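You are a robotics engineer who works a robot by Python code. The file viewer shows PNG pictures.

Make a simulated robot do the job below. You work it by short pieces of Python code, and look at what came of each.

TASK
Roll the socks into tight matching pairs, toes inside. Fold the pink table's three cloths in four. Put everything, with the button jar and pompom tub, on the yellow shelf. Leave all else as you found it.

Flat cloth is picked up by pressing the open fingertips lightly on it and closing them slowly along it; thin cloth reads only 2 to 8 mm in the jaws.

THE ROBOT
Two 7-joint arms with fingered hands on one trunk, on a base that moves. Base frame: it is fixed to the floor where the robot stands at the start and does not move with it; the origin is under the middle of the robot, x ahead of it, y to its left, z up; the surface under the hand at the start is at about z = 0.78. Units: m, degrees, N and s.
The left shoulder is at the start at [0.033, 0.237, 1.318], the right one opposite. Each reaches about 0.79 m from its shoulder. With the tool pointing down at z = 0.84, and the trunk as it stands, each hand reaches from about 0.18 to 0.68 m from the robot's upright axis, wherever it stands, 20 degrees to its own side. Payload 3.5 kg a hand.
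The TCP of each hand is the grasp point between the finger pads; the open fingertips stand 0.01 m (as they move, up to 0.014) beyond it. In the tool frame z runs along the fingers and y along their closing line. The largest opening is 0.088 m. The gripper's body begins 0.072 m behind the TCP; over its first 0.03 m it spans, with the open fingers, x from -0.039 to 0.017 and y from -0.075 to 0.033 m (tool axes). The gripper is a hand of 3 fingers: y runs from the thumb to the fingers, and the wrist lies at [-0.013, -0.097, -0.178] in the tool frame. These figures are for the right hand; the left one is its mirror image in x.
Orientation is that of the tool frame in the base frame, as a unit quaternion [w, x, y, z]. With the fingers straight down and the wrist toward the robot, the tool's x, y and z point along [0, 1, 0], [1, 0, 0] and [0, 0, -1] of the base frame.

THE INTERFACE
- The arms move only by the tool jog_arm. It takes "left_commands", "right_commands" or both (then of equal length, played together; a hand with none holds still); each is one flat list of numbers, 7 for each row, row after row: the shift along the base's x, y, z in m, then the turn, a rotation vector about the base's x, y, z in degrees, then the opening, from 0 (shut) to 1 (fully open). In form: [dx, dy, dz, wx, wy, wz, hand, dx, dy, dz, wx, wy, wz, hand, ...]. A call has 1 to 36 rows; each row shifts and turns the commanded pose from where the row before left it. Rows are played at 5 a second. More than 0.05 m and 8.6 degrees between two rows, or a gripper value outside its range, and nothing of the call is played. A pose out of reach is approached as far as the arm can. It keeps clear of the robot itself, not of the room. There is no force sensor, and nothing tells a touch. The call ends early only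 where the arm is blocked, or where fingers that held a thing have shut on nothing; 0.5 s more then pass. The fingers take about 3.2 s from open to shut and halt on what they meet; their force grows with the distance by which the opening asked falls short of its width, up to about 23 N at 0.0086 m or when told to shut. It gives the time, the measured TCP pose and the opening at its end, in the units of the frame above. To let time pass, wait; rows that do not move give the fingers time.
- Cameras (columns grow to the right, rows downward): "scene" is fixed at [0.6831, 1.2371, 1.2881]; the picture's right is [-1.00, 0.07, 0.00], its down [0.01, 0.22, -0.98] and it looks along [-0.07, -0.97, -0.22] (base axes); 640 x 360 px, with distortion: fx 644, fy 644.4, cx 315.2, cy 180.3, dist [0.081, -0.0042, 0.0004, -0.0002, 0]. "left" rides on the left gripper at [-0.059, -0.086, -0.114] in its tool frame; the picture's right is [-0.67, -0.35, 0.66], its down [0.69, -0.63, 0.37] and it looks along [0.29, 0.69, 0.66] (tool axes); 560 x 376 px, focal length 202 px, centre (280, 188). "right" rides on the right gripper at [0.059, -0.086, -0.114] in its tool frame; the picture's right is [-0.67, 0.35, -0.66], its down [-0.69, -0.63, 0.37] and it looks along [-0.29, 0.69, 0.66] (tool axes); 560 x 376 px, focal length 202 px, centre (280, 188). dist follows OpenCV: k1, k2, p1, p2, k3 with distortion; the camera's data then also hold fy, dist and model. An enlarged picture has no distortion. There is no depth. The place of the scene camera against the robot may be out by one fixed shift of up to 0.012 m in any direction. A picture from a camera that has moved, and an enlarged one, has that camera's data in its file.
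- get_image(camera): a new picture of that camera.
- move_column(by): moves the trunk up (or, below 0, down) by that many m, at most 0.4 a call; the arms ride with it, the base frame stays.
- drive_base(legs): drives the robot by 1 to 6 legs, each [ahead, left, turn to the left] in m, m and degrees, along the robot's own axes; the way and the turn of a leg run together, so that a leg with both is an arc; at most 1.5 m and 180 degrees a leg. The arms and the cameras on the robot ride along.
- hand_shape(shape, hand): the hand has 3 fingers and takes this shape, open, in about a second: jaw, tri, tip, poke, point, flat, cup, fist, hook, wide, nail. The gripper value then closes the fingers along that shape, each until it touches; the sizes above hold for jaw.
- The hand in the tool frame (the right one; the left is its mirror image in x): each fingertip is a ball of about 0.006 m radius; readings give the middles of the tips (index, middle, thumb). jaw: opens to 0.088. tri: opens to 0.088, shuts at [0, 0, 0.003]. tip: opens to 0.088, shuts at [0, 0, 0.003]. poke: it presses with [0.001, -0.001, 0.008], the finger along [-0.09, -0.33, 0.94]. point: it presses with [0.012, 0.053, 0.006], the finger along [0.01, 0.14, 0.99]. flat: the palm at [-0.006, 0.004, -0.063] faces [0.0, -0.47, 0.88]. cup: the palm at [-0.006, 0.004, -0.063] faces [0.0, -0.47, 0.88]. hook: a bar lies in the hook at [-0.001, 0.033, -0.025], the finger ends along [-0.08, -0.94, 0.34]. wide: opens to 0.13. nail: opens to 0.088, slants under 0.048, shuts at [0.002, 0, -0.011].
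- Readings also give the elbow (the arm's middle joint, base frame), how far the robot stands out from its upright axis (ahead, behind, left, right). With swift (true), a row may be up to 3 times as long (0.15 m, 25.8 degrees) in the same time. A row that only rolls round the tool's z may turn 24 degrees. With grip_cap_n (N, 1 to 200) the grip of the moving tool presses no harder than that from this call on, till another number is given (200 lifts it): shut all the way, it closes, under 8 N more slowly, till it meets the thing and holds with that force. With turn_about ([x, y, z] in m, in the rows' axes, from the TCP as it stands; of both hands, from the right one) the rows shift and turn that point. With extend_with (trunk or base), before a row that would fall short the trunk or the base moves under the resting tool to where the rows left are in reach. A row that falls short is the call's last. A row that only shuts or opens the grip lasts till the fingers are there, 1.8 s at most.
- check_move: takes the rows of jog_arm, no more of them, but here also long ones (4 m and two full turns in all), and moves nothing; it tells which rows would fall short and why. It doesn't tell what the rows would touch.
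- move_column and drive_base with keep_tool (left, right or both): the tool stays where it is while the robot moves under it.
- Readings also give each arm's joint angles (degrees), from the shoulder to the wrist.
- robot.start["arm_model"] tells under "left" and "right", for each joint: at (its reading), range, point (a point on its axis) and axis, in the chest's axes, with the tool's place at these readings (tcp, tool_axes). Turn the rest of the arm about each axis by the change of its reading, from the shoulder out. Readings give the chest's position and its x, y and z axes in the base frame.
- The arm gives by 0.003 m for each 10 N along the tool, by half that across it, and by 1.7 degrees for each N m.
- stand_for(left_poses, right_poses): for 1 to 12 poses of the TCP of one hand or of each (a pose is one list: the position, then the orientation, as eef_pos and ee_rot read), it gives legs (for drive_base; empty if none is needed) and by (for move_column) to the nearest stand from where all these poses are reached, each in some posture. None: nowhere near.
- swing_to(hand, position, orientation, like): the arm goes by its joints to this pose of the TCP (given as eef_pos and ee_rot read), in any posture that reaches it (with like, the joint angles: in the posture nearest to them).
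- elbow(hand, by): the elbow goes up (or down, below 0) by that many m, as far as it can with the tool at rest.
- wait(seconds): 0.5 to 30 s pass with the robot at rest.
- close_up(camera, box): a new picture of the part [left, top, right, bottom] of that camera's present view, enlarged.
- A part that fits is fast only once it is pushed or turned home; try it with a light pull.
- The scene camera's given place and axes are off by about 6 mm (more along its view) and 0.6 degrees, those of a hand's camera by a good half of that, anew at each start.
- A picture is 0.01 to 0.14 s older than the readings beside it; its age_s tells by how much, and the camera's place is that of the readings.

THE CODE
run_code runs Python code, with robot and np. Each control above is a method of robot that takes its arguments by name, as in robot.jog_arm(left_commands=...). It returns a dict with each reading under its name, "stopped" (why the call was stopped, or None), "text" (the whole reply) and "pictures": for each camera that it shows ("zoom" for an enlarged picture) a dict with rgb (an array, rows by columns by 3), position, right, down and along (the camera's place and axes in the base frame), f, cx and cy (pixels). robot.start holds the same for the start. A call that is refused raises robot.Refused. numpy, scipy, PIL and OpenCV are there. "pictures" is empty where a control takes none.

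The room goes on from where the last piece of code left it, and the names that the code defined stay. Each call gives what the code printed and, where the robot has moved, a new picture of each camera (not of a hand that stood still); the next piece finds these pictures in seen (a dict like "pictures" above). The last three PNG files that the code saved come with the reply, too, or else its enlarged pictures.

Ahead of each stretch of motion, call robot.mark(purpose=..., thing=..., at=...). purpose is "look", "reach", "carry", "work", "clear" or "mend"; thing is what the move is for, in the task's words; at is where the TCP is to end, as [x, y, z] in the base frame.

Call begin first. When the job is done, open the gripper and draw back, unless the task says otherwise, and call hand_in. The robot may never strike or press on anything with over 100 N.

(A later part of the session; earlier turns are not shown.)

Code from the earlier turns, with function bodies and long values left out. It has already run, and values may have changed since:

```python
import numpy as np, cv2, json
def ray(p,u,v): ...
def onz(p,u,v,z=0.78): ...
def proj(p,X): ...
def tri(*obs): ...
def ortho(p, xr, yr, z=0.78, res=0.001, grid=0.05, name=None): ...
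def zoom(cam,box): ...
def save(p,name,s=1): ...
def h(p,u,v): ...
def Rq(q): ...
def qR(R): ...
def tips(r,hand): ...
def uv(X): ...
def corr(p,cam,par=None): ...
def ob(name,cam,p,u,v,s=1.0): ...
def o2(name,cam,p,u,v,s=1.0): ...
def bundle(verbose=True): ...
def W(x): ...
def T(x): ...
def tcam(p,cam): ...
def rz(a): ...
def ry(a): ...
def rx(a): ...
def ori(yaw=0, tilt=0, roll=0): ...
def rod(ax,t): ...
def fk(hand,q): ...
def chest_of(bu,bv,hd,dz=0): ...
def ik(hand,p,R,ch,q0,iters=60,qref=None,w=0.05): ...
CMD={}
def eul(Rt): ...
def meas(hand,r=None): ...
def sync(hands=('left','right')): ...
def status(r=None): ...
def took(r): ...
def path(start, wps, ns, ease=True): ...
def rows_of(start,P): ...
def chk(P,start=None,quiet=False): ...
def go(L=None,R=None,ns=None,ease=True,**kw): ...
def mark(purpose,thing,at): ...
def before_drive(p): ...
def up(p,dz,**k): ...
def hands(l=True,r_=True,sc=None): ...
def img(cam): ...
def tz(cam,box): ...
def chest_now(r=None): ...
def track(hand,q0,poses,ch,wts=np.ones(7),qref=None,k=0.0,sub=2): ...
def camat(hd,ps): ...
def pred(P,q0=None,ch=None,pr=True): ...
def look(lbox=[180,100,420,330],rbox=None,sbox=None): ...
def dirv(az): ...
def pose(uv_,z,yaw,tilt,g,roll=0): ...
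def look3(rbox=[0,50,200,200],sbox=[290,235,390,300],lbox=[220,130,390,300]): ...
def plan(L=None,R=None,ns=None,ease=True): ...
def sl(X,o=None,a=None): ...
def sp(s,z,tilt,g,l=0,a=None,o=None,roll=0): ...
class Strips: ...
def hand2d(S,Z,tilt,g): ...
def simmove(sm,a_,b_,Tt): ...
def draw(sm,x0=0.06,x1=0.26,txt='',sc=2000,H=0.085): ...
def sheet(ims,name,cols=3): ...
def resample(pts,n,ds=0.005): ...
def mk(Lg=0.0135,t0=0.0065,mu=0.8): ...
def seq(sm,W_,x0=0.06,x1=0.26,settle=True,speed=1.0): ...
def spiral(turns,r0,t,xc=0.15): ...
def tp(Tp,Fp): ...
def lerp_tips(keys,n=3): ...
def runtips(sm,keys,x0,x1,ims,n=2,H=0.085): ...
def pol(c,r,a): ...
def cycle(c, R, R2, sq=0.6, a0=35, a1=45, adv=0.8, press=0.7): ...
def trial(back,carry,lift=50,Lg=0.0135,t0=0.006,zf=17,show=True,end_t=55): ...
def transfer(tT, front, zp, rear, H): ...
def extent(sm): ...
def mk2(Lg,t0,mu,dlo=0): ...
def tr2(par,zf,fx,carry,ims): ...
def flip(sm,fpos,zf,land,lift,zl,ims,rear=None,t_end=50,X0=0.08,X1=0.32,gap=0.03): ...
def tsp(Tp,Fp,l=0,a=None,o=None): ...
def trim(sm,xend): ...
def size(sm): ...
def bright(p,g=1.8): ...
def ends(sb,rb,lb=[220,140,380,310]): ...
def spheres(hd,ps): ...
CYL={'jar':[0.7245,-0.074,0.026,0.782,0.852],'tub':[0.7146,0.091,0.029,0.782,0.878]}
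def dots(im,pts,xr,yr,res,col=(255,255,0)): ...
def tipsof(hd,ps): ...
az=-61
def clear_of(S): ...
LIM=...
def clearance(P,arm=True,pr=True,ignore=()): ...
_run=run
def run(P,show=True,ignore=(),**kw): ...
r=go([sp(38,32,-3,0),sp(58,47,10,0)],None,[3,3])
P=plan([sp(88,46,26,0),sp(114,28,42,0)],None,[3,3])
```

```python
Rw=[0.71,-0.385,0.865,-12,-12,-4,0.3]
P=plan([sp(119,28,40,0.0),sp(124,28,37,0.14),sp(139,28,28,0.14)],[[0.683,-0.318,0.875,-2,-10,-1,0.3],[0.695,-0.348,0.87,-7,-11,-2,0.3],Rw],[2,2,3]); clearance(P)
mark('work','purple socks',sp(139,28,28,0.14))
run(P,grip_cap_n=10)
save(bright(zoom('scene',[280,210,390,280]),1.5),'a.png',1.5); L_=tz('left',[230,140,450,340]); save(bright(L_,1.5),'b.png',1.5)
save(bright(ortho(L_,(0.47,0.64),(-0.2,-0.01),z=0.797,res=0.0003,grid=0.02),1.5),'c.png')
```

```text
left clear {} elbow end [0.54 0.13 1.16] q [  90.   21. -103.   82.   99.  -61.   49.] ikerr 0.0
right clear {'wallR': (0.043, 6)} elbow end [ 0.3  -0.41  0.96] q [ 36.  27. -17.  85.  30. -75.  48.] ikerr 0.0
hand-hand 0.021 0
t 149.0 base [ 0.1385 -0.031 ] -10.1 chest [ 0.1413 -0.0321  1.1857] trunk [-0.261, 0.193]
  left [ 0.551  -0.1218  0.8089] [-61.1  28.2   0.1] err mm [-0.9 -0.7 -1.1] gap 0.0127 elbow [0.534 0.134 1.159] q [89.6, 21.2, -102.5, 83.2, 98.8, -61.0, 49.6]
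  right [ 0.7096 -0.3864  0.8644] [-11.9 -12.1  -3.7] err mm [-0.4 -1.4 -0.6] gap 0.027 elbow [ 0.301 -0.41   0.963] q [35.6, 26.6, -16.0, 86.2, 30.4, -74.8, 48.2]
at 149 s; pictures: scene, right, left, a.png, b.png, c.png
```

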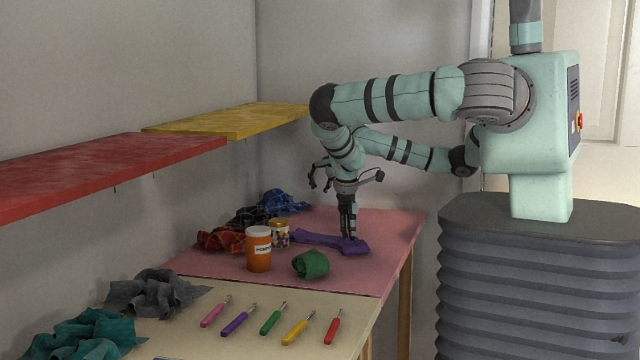

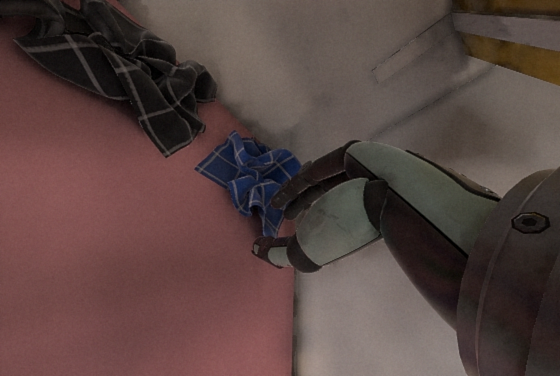

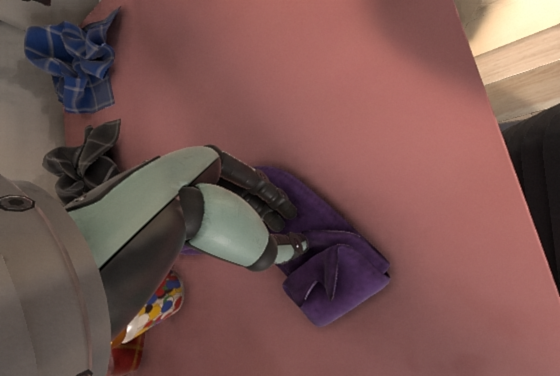

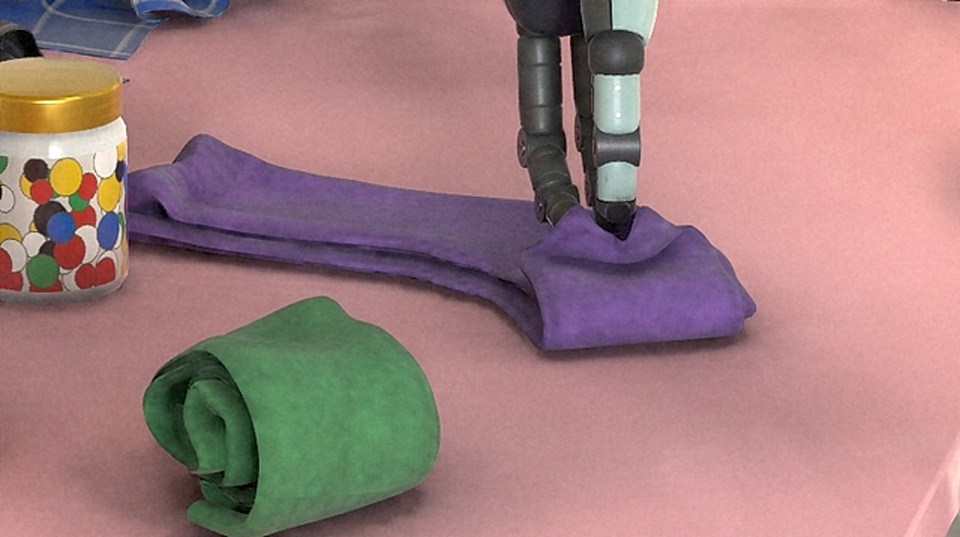

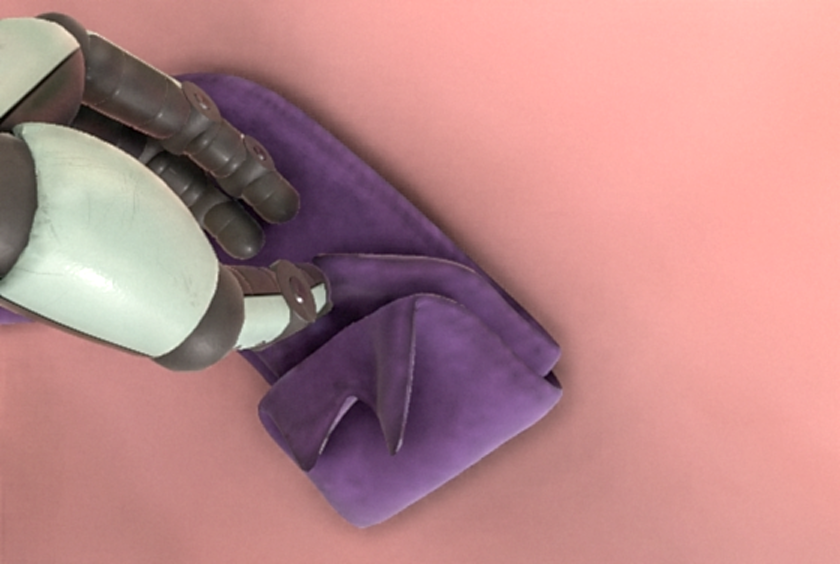

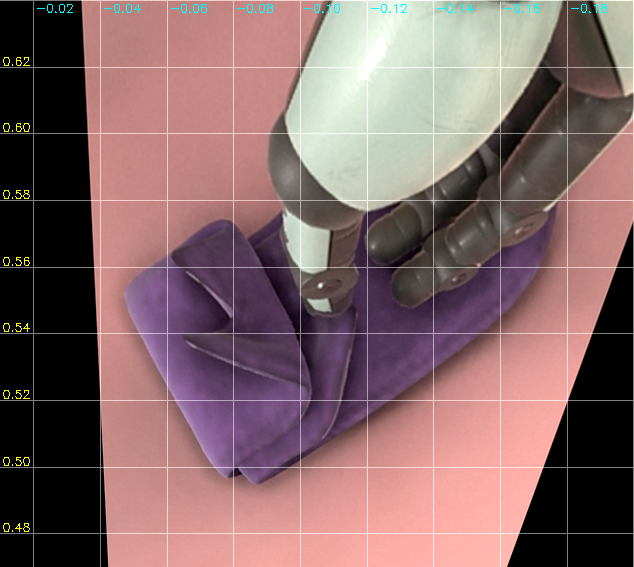

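```python
pS=img('scene'); pL=img('left'); pR=img('right')
save(pS,'a.png',2); save(pL,'b.png',2); save(pR,'c.png',2)
status()
```

```text
t 149.0 base [ 0.1385 -0.031 ] -10.1 chest [ 0.1413 -0.0321  1.1857] trunk [-0.261, 0.193]
  left [ 0.551  -0.1218  0.8089] [-61.1  28.2   0.1] err mm [-0.9 -0.7 -1.1] gap 0.0127 elbow [0.534 0.134 1.159] q [89.6, 21.2, -102.5, 83.2, 98.8, -61.0, 49.6]
  right [ 0.7096 -0.3864  0.8644] [-11.9 -12.1  -3.7] err mm [-0.4 -1.4 -0.6] gap 0.027 elbow [ 0.301 -0.41   0.963] q [35.6, 26.6, -16.0, 86.2, 30.4, -74.8, 48.2]
at 149 s; pictures: a.png, b.png, c.png
```

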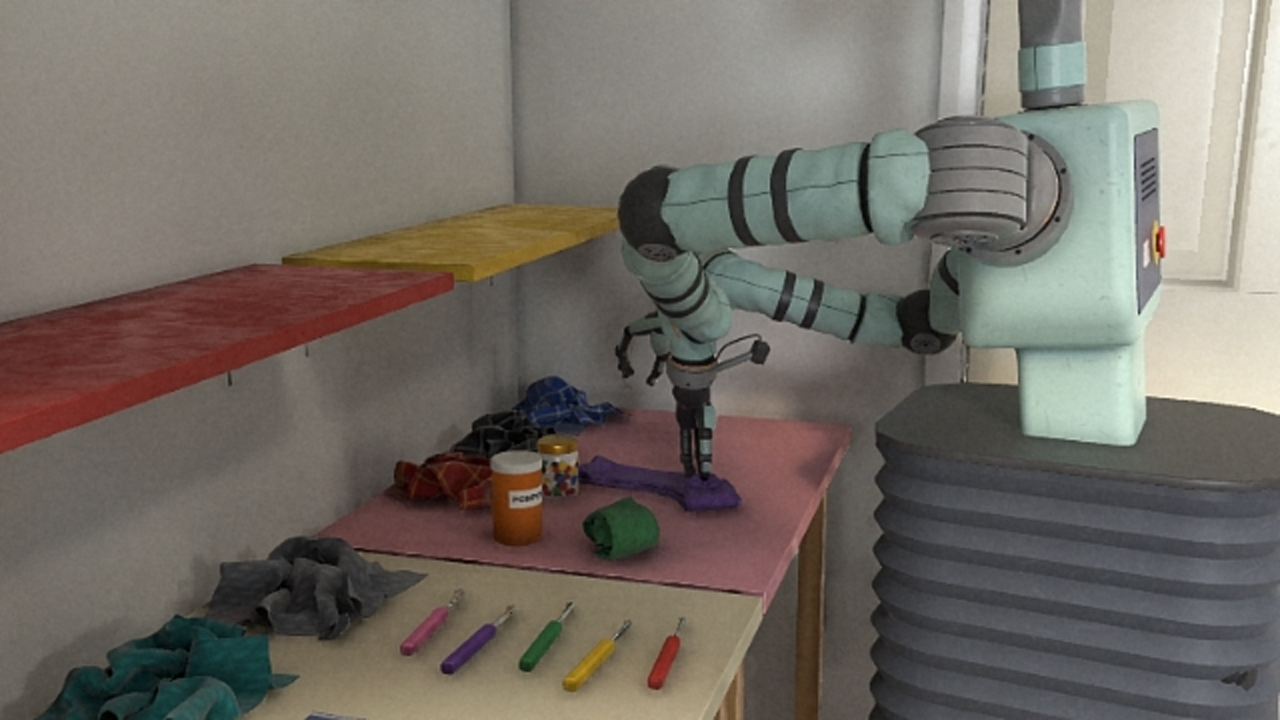

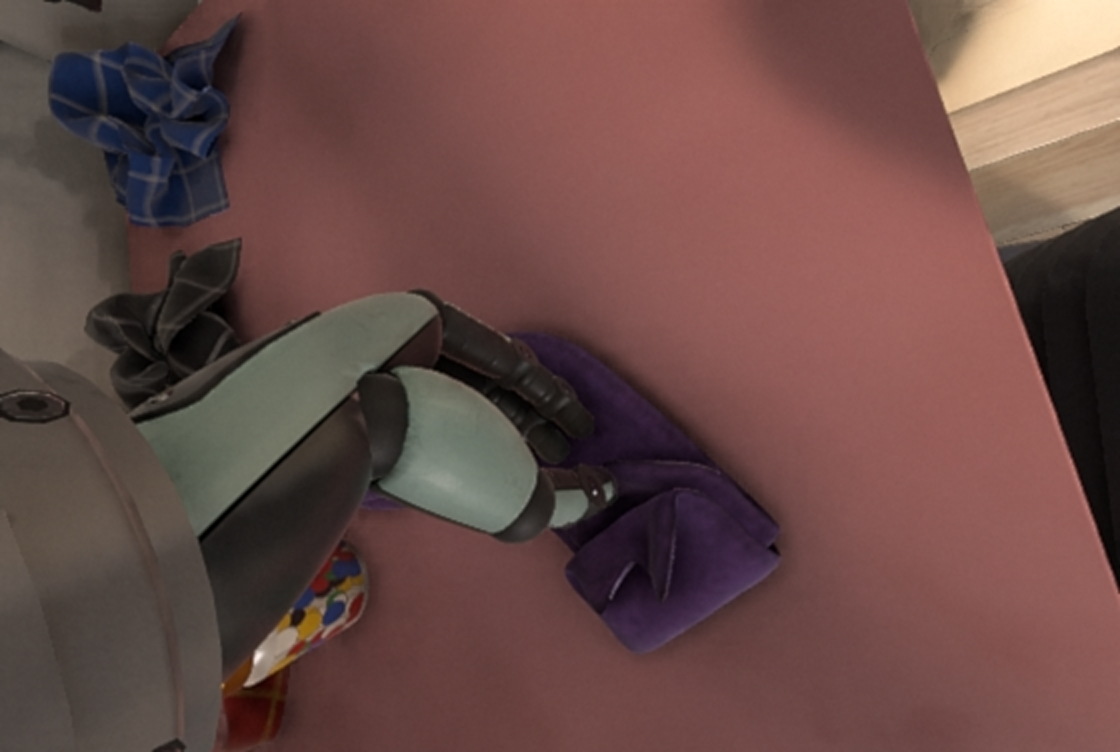

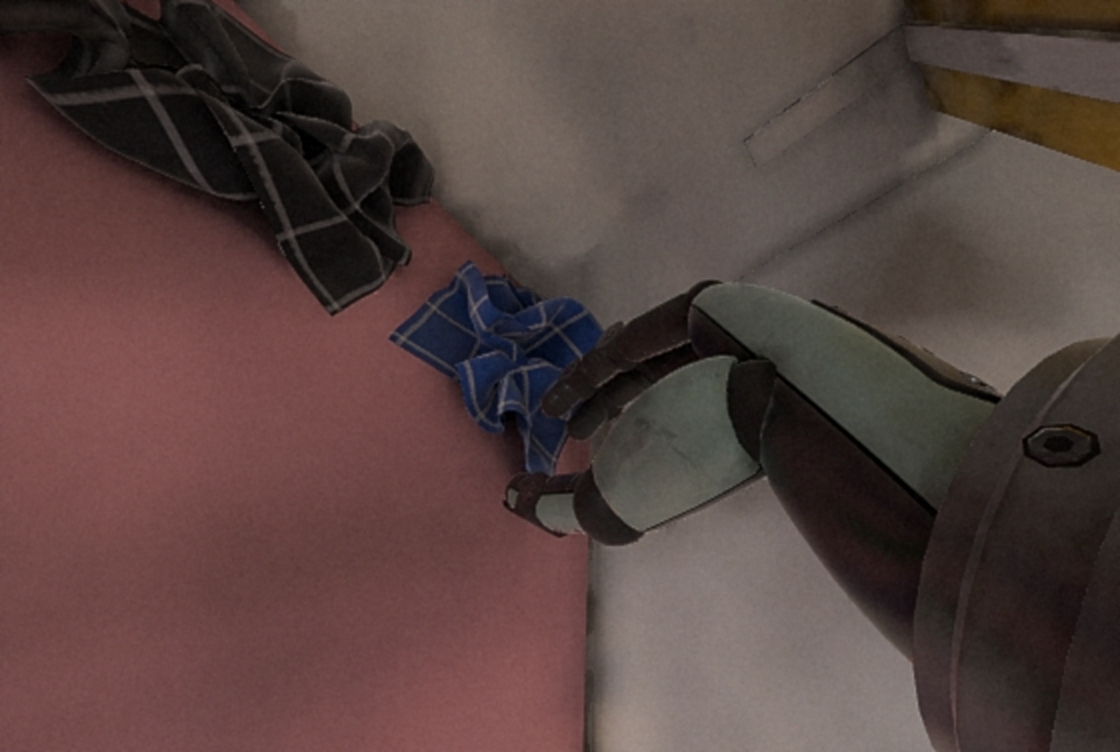

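```python
zl=tz('left',[250,140,410,340]); save(bright(zl,1.6),'a.png',1.5)
zs=tz('scene',[280,215,380,270]); save(bright(zs,1.6),'b.png',2)
im=ortho(pL,(0.46,0.76),(-0.25,0.05),z=0.795,res=0.0004,grid=0.02); save(bright(im,1.6),'c.png',1)
print(zl['rgb'].shape, zs['rgb'].shape)
print(CYL,LIM)
```

```text
(376, 560, 3) (358, 640, 3)
{'jar': [0.7245, -0.074, 0.026, 0.782, 0.852], 'tub': [0.7146, 0.091, 0.029, 0.782, 0.878]} {'wallR': 0.015, 'wallB': 0.012, 'shelf': 0.008, 'shelf(f)': -0.004, 'table(body)': 0.004, 'jar': 0.008, 'tub': 0.008, 'hand-hand': 0.008}
at 149 s; pictures: a.png, b.png, c.png
```

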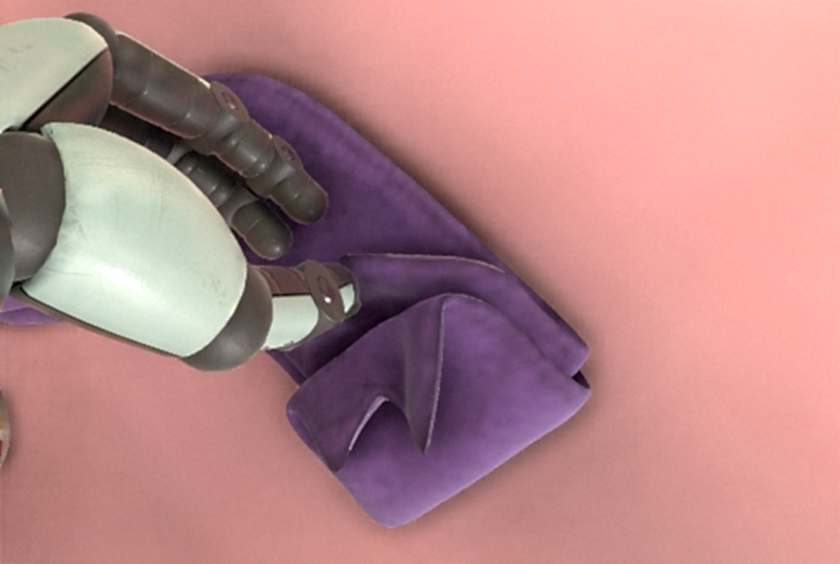

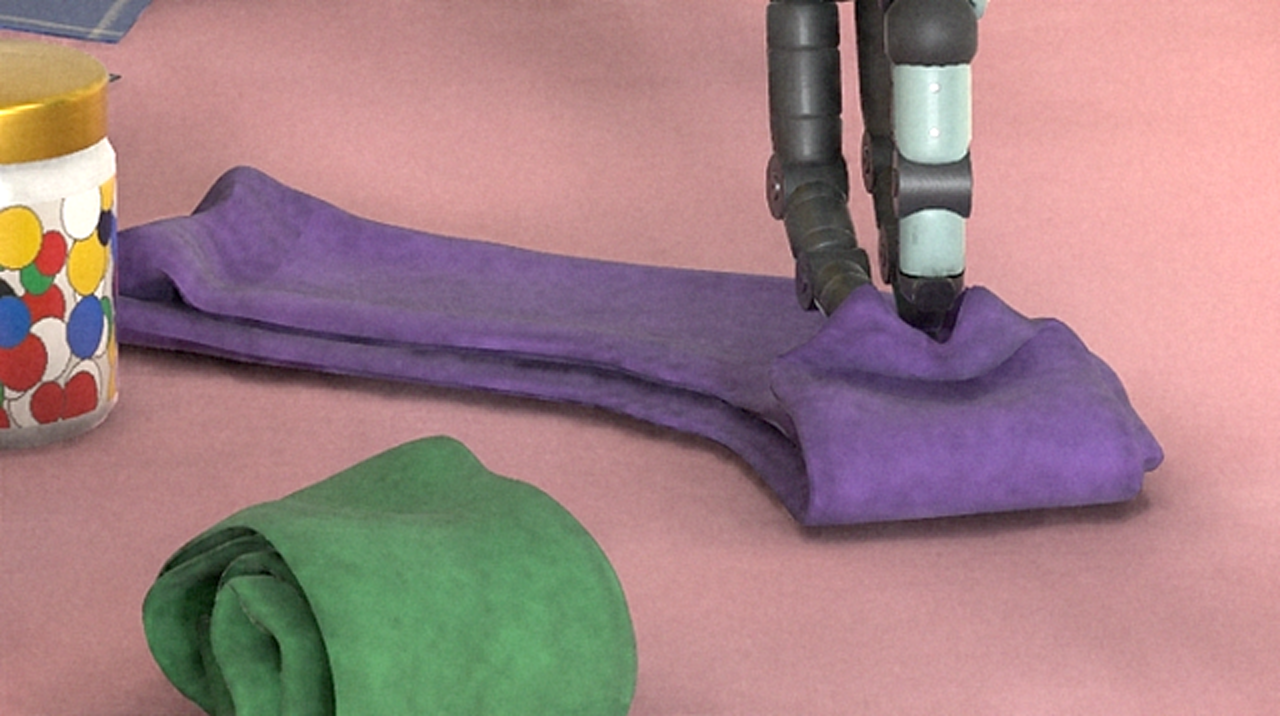

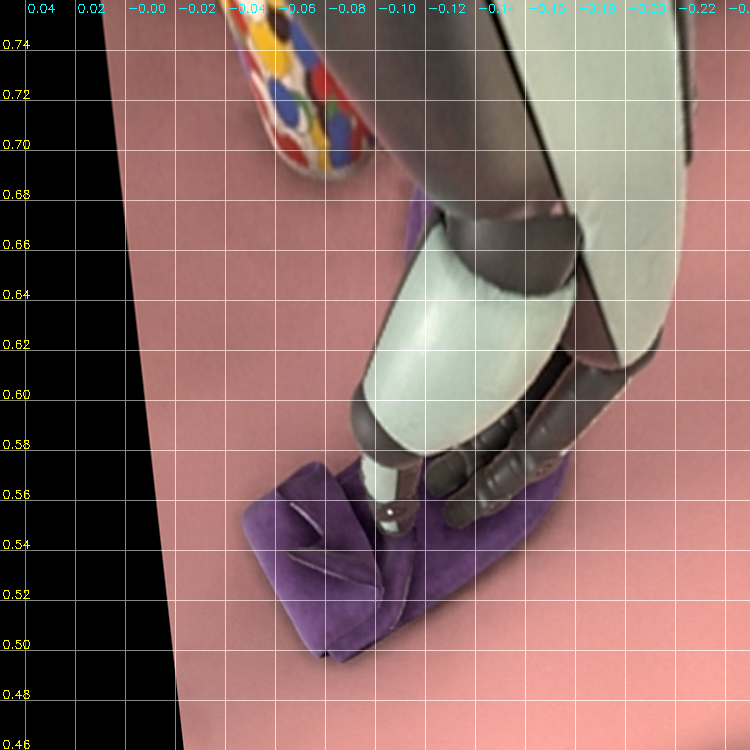

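```python
w1=sp(128,48,16,0.25,l=1)
w2=tsp((62,40),(104,48),l=2)
w3=tsp((56,7.5),(98,16),l=3)
w4=tsp((57,6.5),(107,14),l=3)
print(np.round([w1,w2,w3,w4],3))
P=plan([w1,w2,w3,w4],None,[2,3,3,2])
clearance(P); print(chk(P,quiet=True))
mark('reach','purple socks',w4)
run(P,grip_cap_n=9)
zl=tz('left',[220,130,390,300]); save(bright(zl,1.6),'a.png',1.5)
zs=tz('scene',[310,215,390,265]); save(bright(zs,1.6),'b.png',1.5)
```

```text
[[  0.547  -0.111   0.83  -61.     16.      0.      0.25 ]
 [  0.526  -0.071   0.828 -61.    -10.784   0.      0.349]
 [  0.524  -0.065   0.796 -61.    -11.441   0.      0.351]
 [  0.527  -0.069   0.795 -61.     -8.531   0.      0.438]]
left clear {'table(body)': (0.039, 11)} elbow end [0.5  0.3  1.08] q [ 64.  46. -95. 114.  21. -45.  81.] ikerr 0.0
every row is in reach
t 152.1 base [ 0.1385 -0.031 ] -10.1 chest [ 0.1408 -0.0307  1.1852] trunk [-0.261, 0.193]
  left [ 0.5256 -0.0696  0.795 ] [-61.   -8.6   0.3] err mm [-1.1 -0.1  0.3] gap 0.0394 elbow [0.497 0.302 1.082] q [63.3, 46.3, -94.1, 115.0, 21.5, -45.6, 80.6]
  right [ 0.7096 -0.385   0.8648] [-11.9 -12.1  -3.7] err mm [-0.4 -0.  -0.2] gap 0.027 elbow [ 0.301 -0.41   0.962] q [35.8, 26.5, -16.0, 86.1, 30.4, -74.8, 48.1]
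at 152 s; pictures: scene, left, a.png, b.png
```

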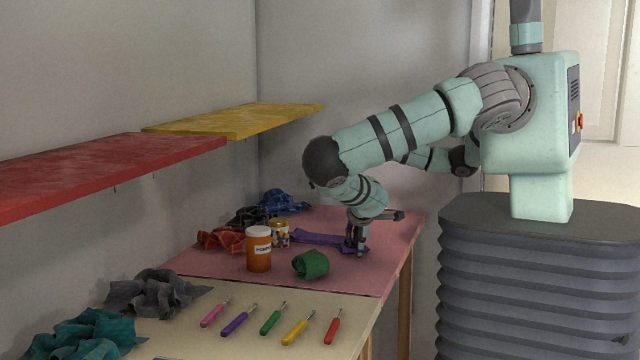

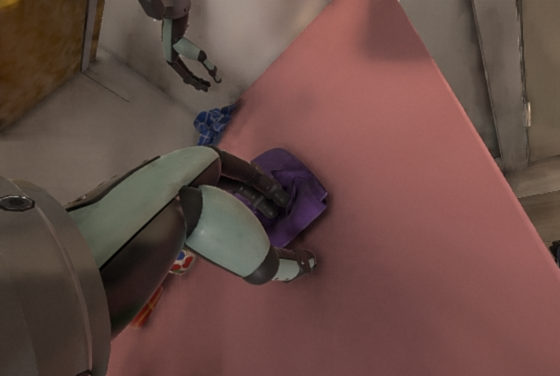

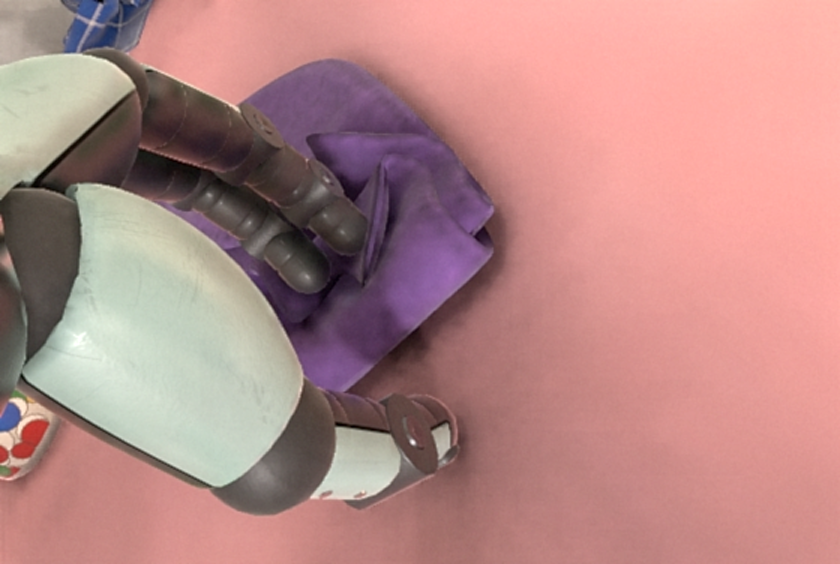

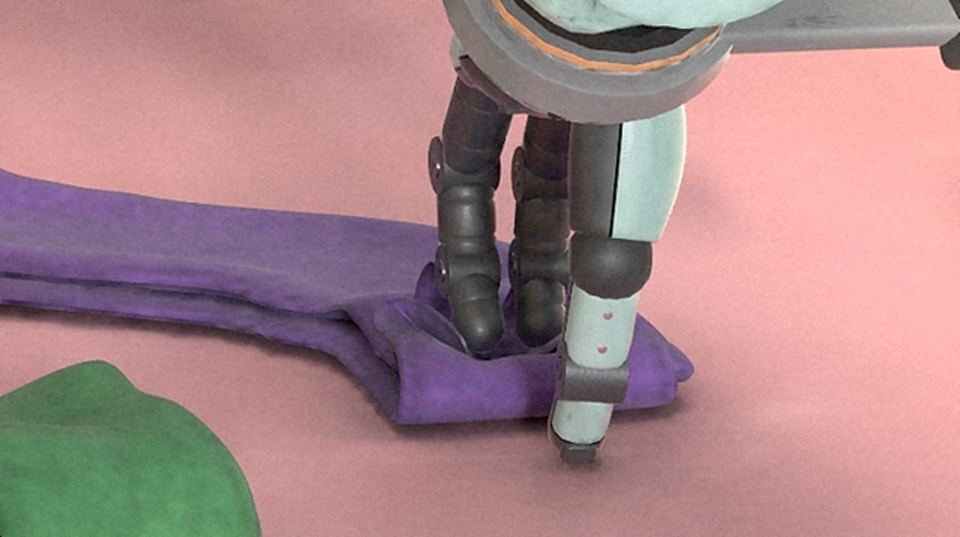

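```python
F=(107,14)
c=[tsp((x,6.5),F,l=3) for x in (68,79,88,94)]+[tsp((97.2,7),F,l=3)]
c[-1][6]=0
print(np.round(c,3))
P=plan(c+[c[-1]],None,[2,2,2,1,1,2],ease=False)
clearance(P)
mark('work','purple socks',c[-1])
run(P,grip_cap_n=9,show=False)
l1=sp(106,26,-18,0,l=4); l2=sp(120,46,22,0,l=9,a=az); l2[3]=-48
P=plan([l1,l2],None,[3,5])
clearance(P)
mark('work','purple socks',l2)
run(P)
zl=tz('left',[220,130,390,300]); save(bright(zl,1.6),'a.png',1.5)
zs=tz('scene',[310,210,390,260]); save(bright(zs,1.6),'b.png',1.5)
```

```text
[[  0.529  -0.074   0.795 -61.    -10.886   0.      0.315]
 [  0.532  -0.079   0.795 -61.    -14.995   0.      0.193]
 [  0.534  -0.083   0.795 -61.    -21.541   0.      0.096]
 [  0.535  -0.085   0.794 -61.    -29.982   0.      0.034]
 [  0.536  -0.086   0.795 -61.    -35.538   0.      0.   ]]
left clear {'table(body)': (0.022, 10)} elbow end [0.39 0.34 0.97] q [ 31.  43. -69. 107. -33. -21.  88.] ikerr 0.0
left clear {'table(body)': (0.028, 0)} elbow end [0.54 0.17 1.18] q [  91.   29. -104.   95.   86.  -58.   72.] ikerr 0.0
t 156.9 base [ 0.1385 -0.031 ] -10.1 chest [ 0.1413 -0.0321  1.1857] trunk [-0.261, 0.193]
  left [ 0.5502 -0.1014  0.8262] [-47.8  22.3   0.2] err mm [-0.4 -1.3 -1.8] gap 0.0089 elbow [0.54  0.171 1.178] q [90.7, 29.2, -103.2, 95.8, 86.1, -59.0, 72.9]
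  right [ 0.7097 -0.3862  0.8643] [-11.9 -12.1  -3.7] err mm [-0.3 -1.2 -0.7] gap 0.027 elbow [ 0.301 -0.41   0.963] q [35.6, 26.5, -16.1, 86.2, 30.3, -74.8, 48.2]
at 157 s; pictures: scene, left, a.png, b.png
```

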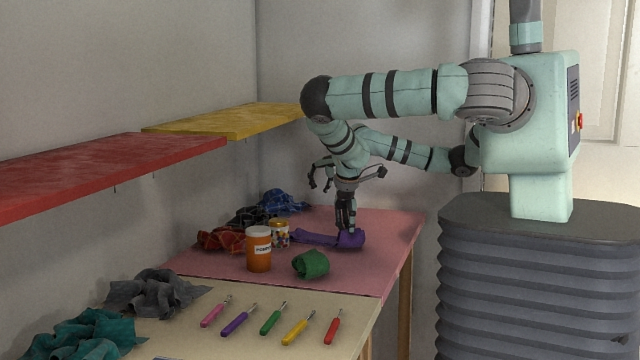

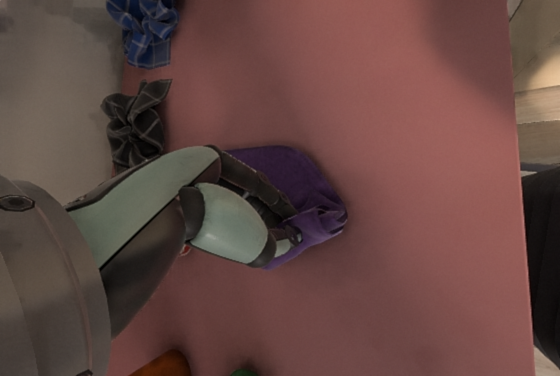

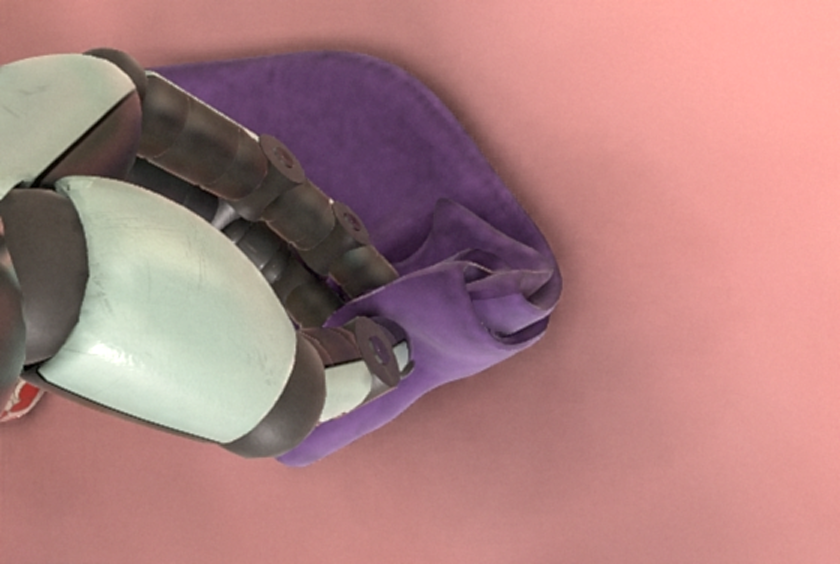

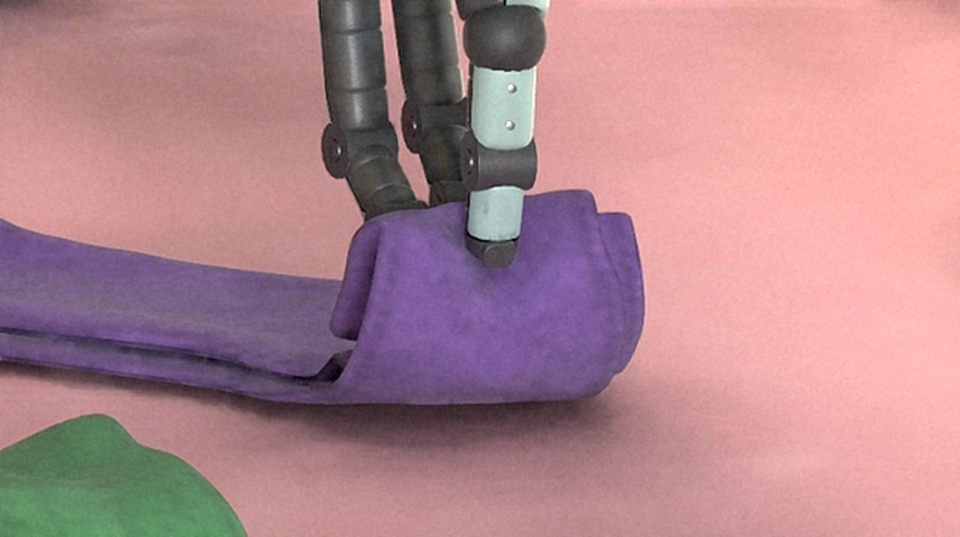

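```python
w1=pose((0.568,-0.120),0.827,-33,37,0)
w2=pose((0.586,-0.134),0.814,-19,46,0)
P=plan([w1,w2],None,[3,4])
clearance(P)
mark('work','purple socks',w2)
run(P)
zl=tz('left',[210,120,390,320]); save(bright(zl,1.6),'a.png',1.5)
zs=tz('scene',[295,210,375,260]); save(bright(zs,1.6),'b.png',1.5)
```

```text
left clear {} elbow end [0.51 0.08 1.13] q [  87.    9. -100.   49.  130.  -83.   67.] ikerr 0.0
t 160.1 base [ 0.1385 -0.031 ] -10.1 chest [ 0.1416 -0.0322  1.1857] trunk [-0.261, 0.193]
  left [ 0.5861 -0.1345  0.8128] [-18.9  46.1   0.3] err mm [ 0.1 -0.5 -1.2] gap 0.0089 elbow [0.514 0.083 1.131] q [87.0, 10.1, -99.3, 49.8, 129.1, -83.1, 68.5]
  right [ 0.7097 -0.3863  0.8643] [-11.9 -12.1  -3.7] err mm [-0.3 -1.3 -0.7] gap 0.027 elbow [ 0.3   -0.41   0.963] q [35.6, 26.5, -16.0, 86.3, 30.4, -74.9, 48.2]
at 160 s; pictures: scene, left, a.png, b.png
```

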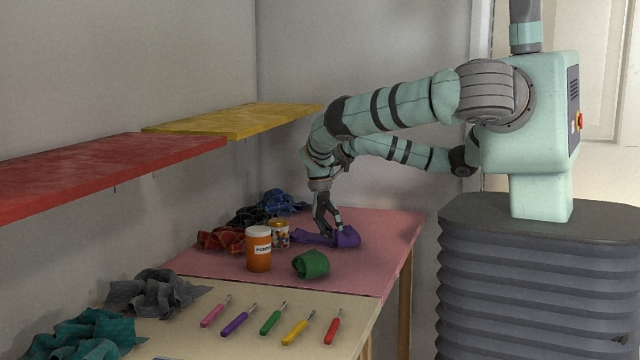

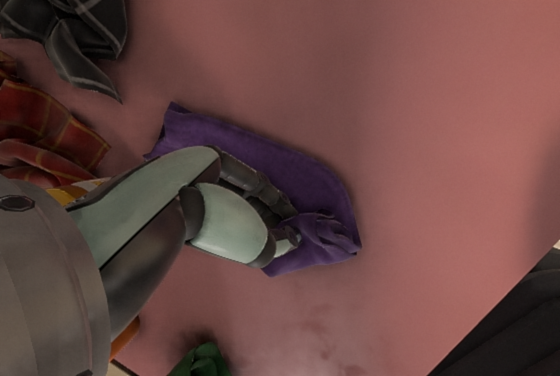

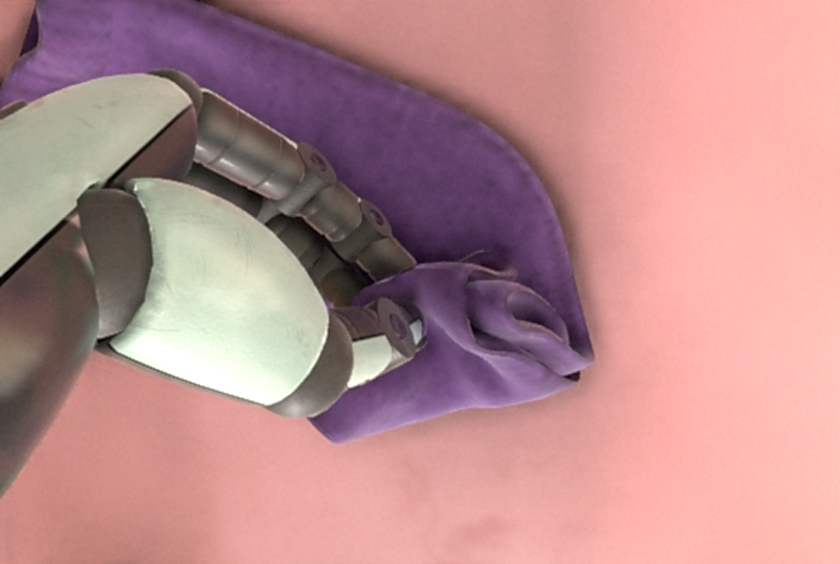

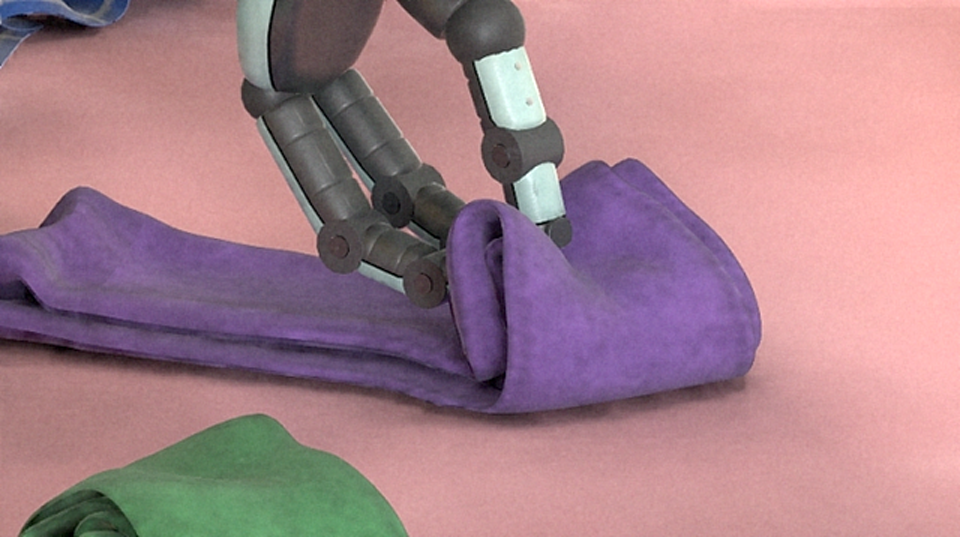

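```python
pL=img('left'); 
im=ortho(pL,(0.48,0.76),(-0.25,-0.02),z=0.79,res=0.0004,grid=0.02); save(bright(im,1.6),'c.png',1.2)
k=1.5
print('rear right',onz(zl,585/k,372/k,0.79), 'rear left (scene)',onz(zs,497/k,410/k,0.783),'rear right (scene)',onz(zs,752/k,370/k,0.783))
print('top right',tri((zl,465/k,268/k),(zs,597/k,162/k)))
print('top left?',onz(zl,335/k,440/k,0.79))
```

```text
rear right [ 0.5287 -0.1317  0.79  ] rear left (scene) [ 0.5833 -0.0999  0.783 ] rear right (scene) [ 0.5329 -0.1455  0.783 ]
top right (array([ 0.575 , -0.1561,  0.8276]), [0.0014, 0.0014])
top left? [ 0.5824 -0.0721  0.79  ]
at 160 s; pictures: c.png
```

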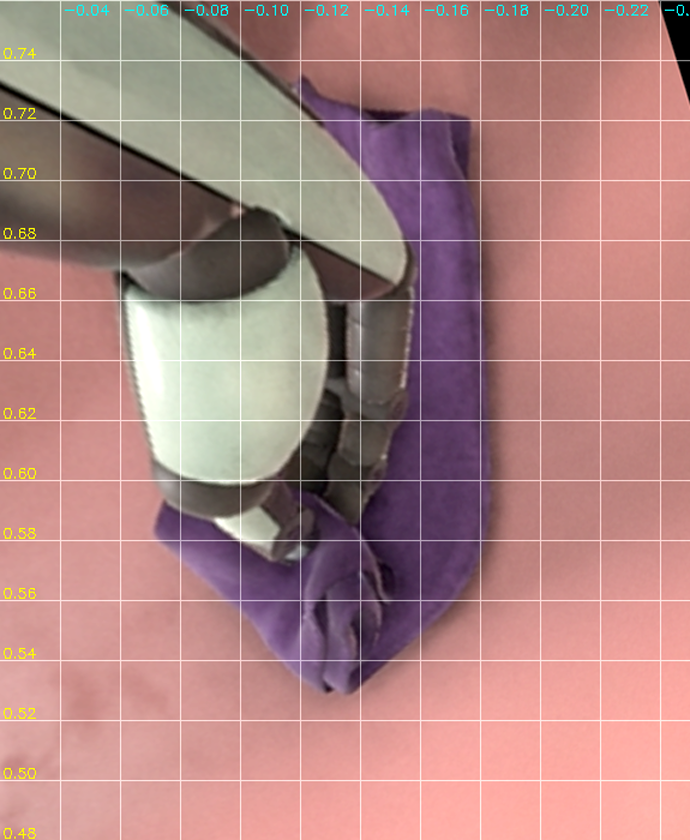

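```python
o0=np.array([0.586,-0.134]); az=-22
w0=sp(8,30,46,0,l=-2); w0[3]=-17
w1=tsp((6,31),(27,19),l=-3); w1[3]=-16
w2=tsp((12,26),(48,20),l=-4); w2[3]=-16
w3=tsp((14,24),(58,24),l=-4); w3[3]=-16
print(np.round([w0,w1,w2,w3],3))
P=plan([w0,w1,w2,w3],None,[2,4,4,2])
clearance(P)
mark('work','purple socks',w3)
run(P)
zl=tz('left',[210,120,390,320]); save(bright(zl,1.6),'a.png',1.5)
zs=tz('scene',[295,210,375,260]); save(bright(zs,1.6),'b.png',1.5)
```

```text
[[  0.593  -0.139   0.812 -17.     46.      0.      0.   ]
 [  0.601  -0.143   0.809 -16.     29.745   0.      0.138]
 [  0.613  -0.149   0.807 -16.      9.462   0.      0.278]
 [  0.618  -0.151   0.808 -16.      0.      0.      0.364]]
left clear {} elbow end [0.53 0.09 1.19] q [  98.   15. -119.   86.   62.  -60.  133.] ikerr 0.0
hand-hand 0.042 1
t 163.1 base [ 0.1385 -0.031 ] -10.1 chest [ 0.1416 -0.0322  1.1843] trunk [-0.261, 0.193]
  left [ 0.6177 -0.1513  0.8073] [-16.1   0.4   0.2] err mm [-0.2 -0.1 -1.2] gap 0.0308 elbow [0.527 0.096 1.187] q [98.0, 15.4, -117.7, 86.7, 62.2, -60.6, 132.1]
  right [ 0.7097 -0.3862  0.8645] [-11.9 -12.1  -3.7] err mm [-0.3 -1.2 -0.5] gap 0.027 elbow [ 0.301 -0.41   0.961] q [35.7, 26.6, -15.9, 86.5, 30.5, -75.2, 48.2]
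at 163 s; pictures: scene, left, a.png, b.png
```

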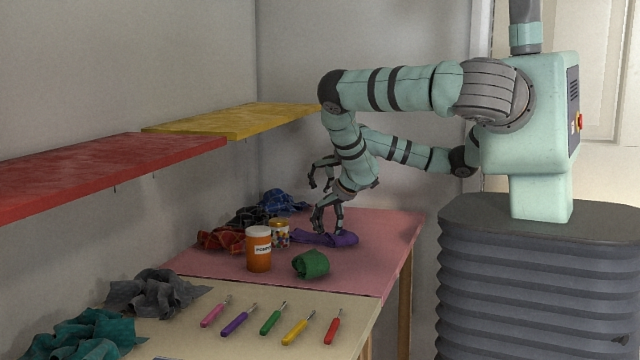

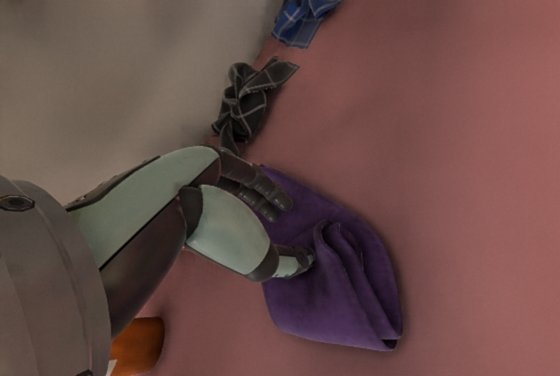

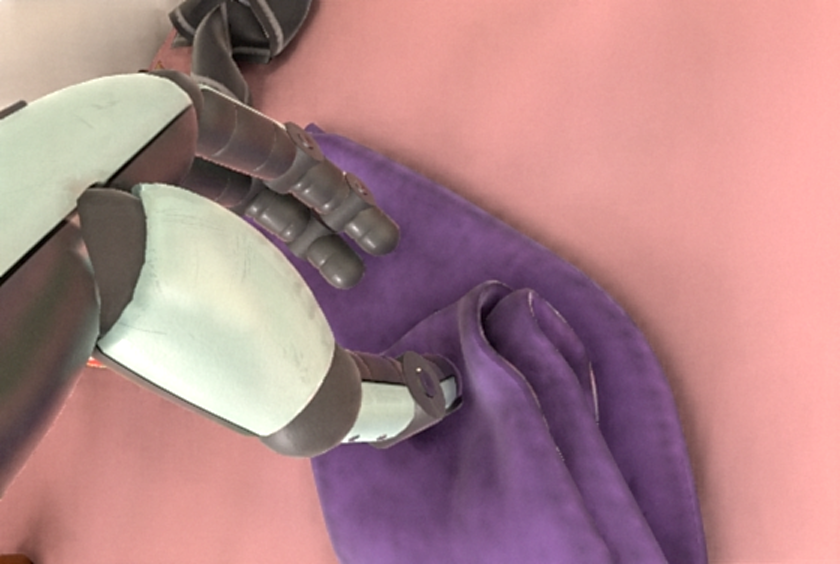

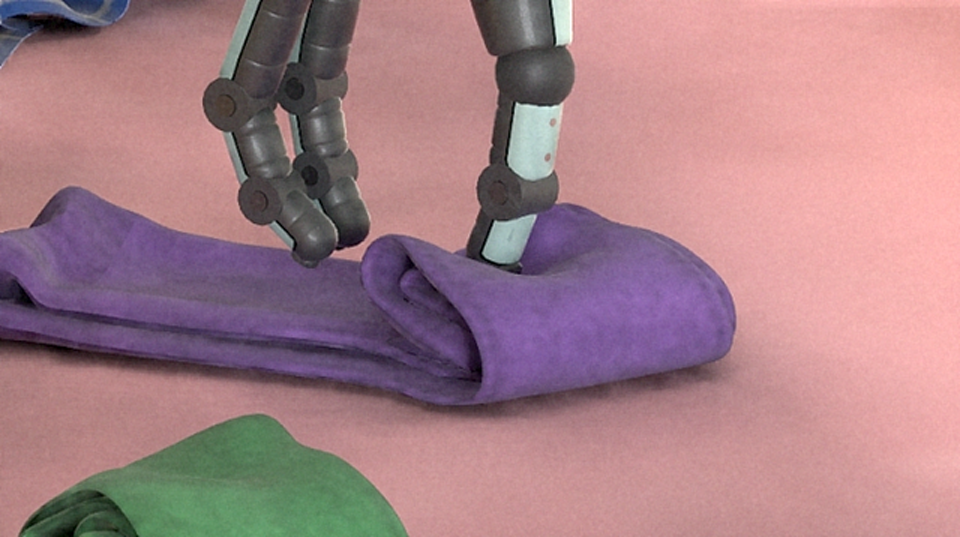

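```python
w1=up(CMD['left'],0.022)
w2=pose((0.572,-0.128),0.84,-24,-10,0.5)
P=plan([w1,w2],None,[2,4])
clearance(P)
mark('reach','purple socks',w2)
run(P)
zl=tz('left',[210,130,410,330]); save(bright(zl,1.6),'a.png',1.5)
zs=tz('scene',[295,210,375,260]); save(bright(zs,1.6),'b.png',1.5)
pL=img('left'); 
im=ortho(pL,(0.48,0.76),(-0.25,-0.02),z=0.795,res=0.0004,grid=0.02); save(bright(im,1.6),'c.png',1.2)
```

```text
left clear {} elbow end [0.54 0.12 1.21] q [ 100.   21. -119.  108.   46.  -76.  151.] ikerr 0.0
t 165.2 base [ 0.1385 -0.031 ] -10.1 chest [ 0.1414 -0.0319  1.1852] trunk [-0.261, 0.193]
  left [ 0.5717 -0.1279  0.8384] [-24.  -10.    0.1] err mm [-0.3  0.1 -1.6] gap 0.0435 elbow [0.536 0.126 1.2  ] q [98.3, 21.8, -117.9, 108.1, 46.0, -77.6, 149.3]
  right [ 0.7098 -0.3861  0.8644] [-11.9 -12.1  -3.7] err mm [-0.2 -1.1 -0.6] gap 0.027 elbow [ 0.301 -0.41   0.962] q [35.7, 26.5, -16.0, 86.3, 30.4, -74.9, 48.2]
at 165 s; pictures: scene, left, a.png, b.png, c.png
```

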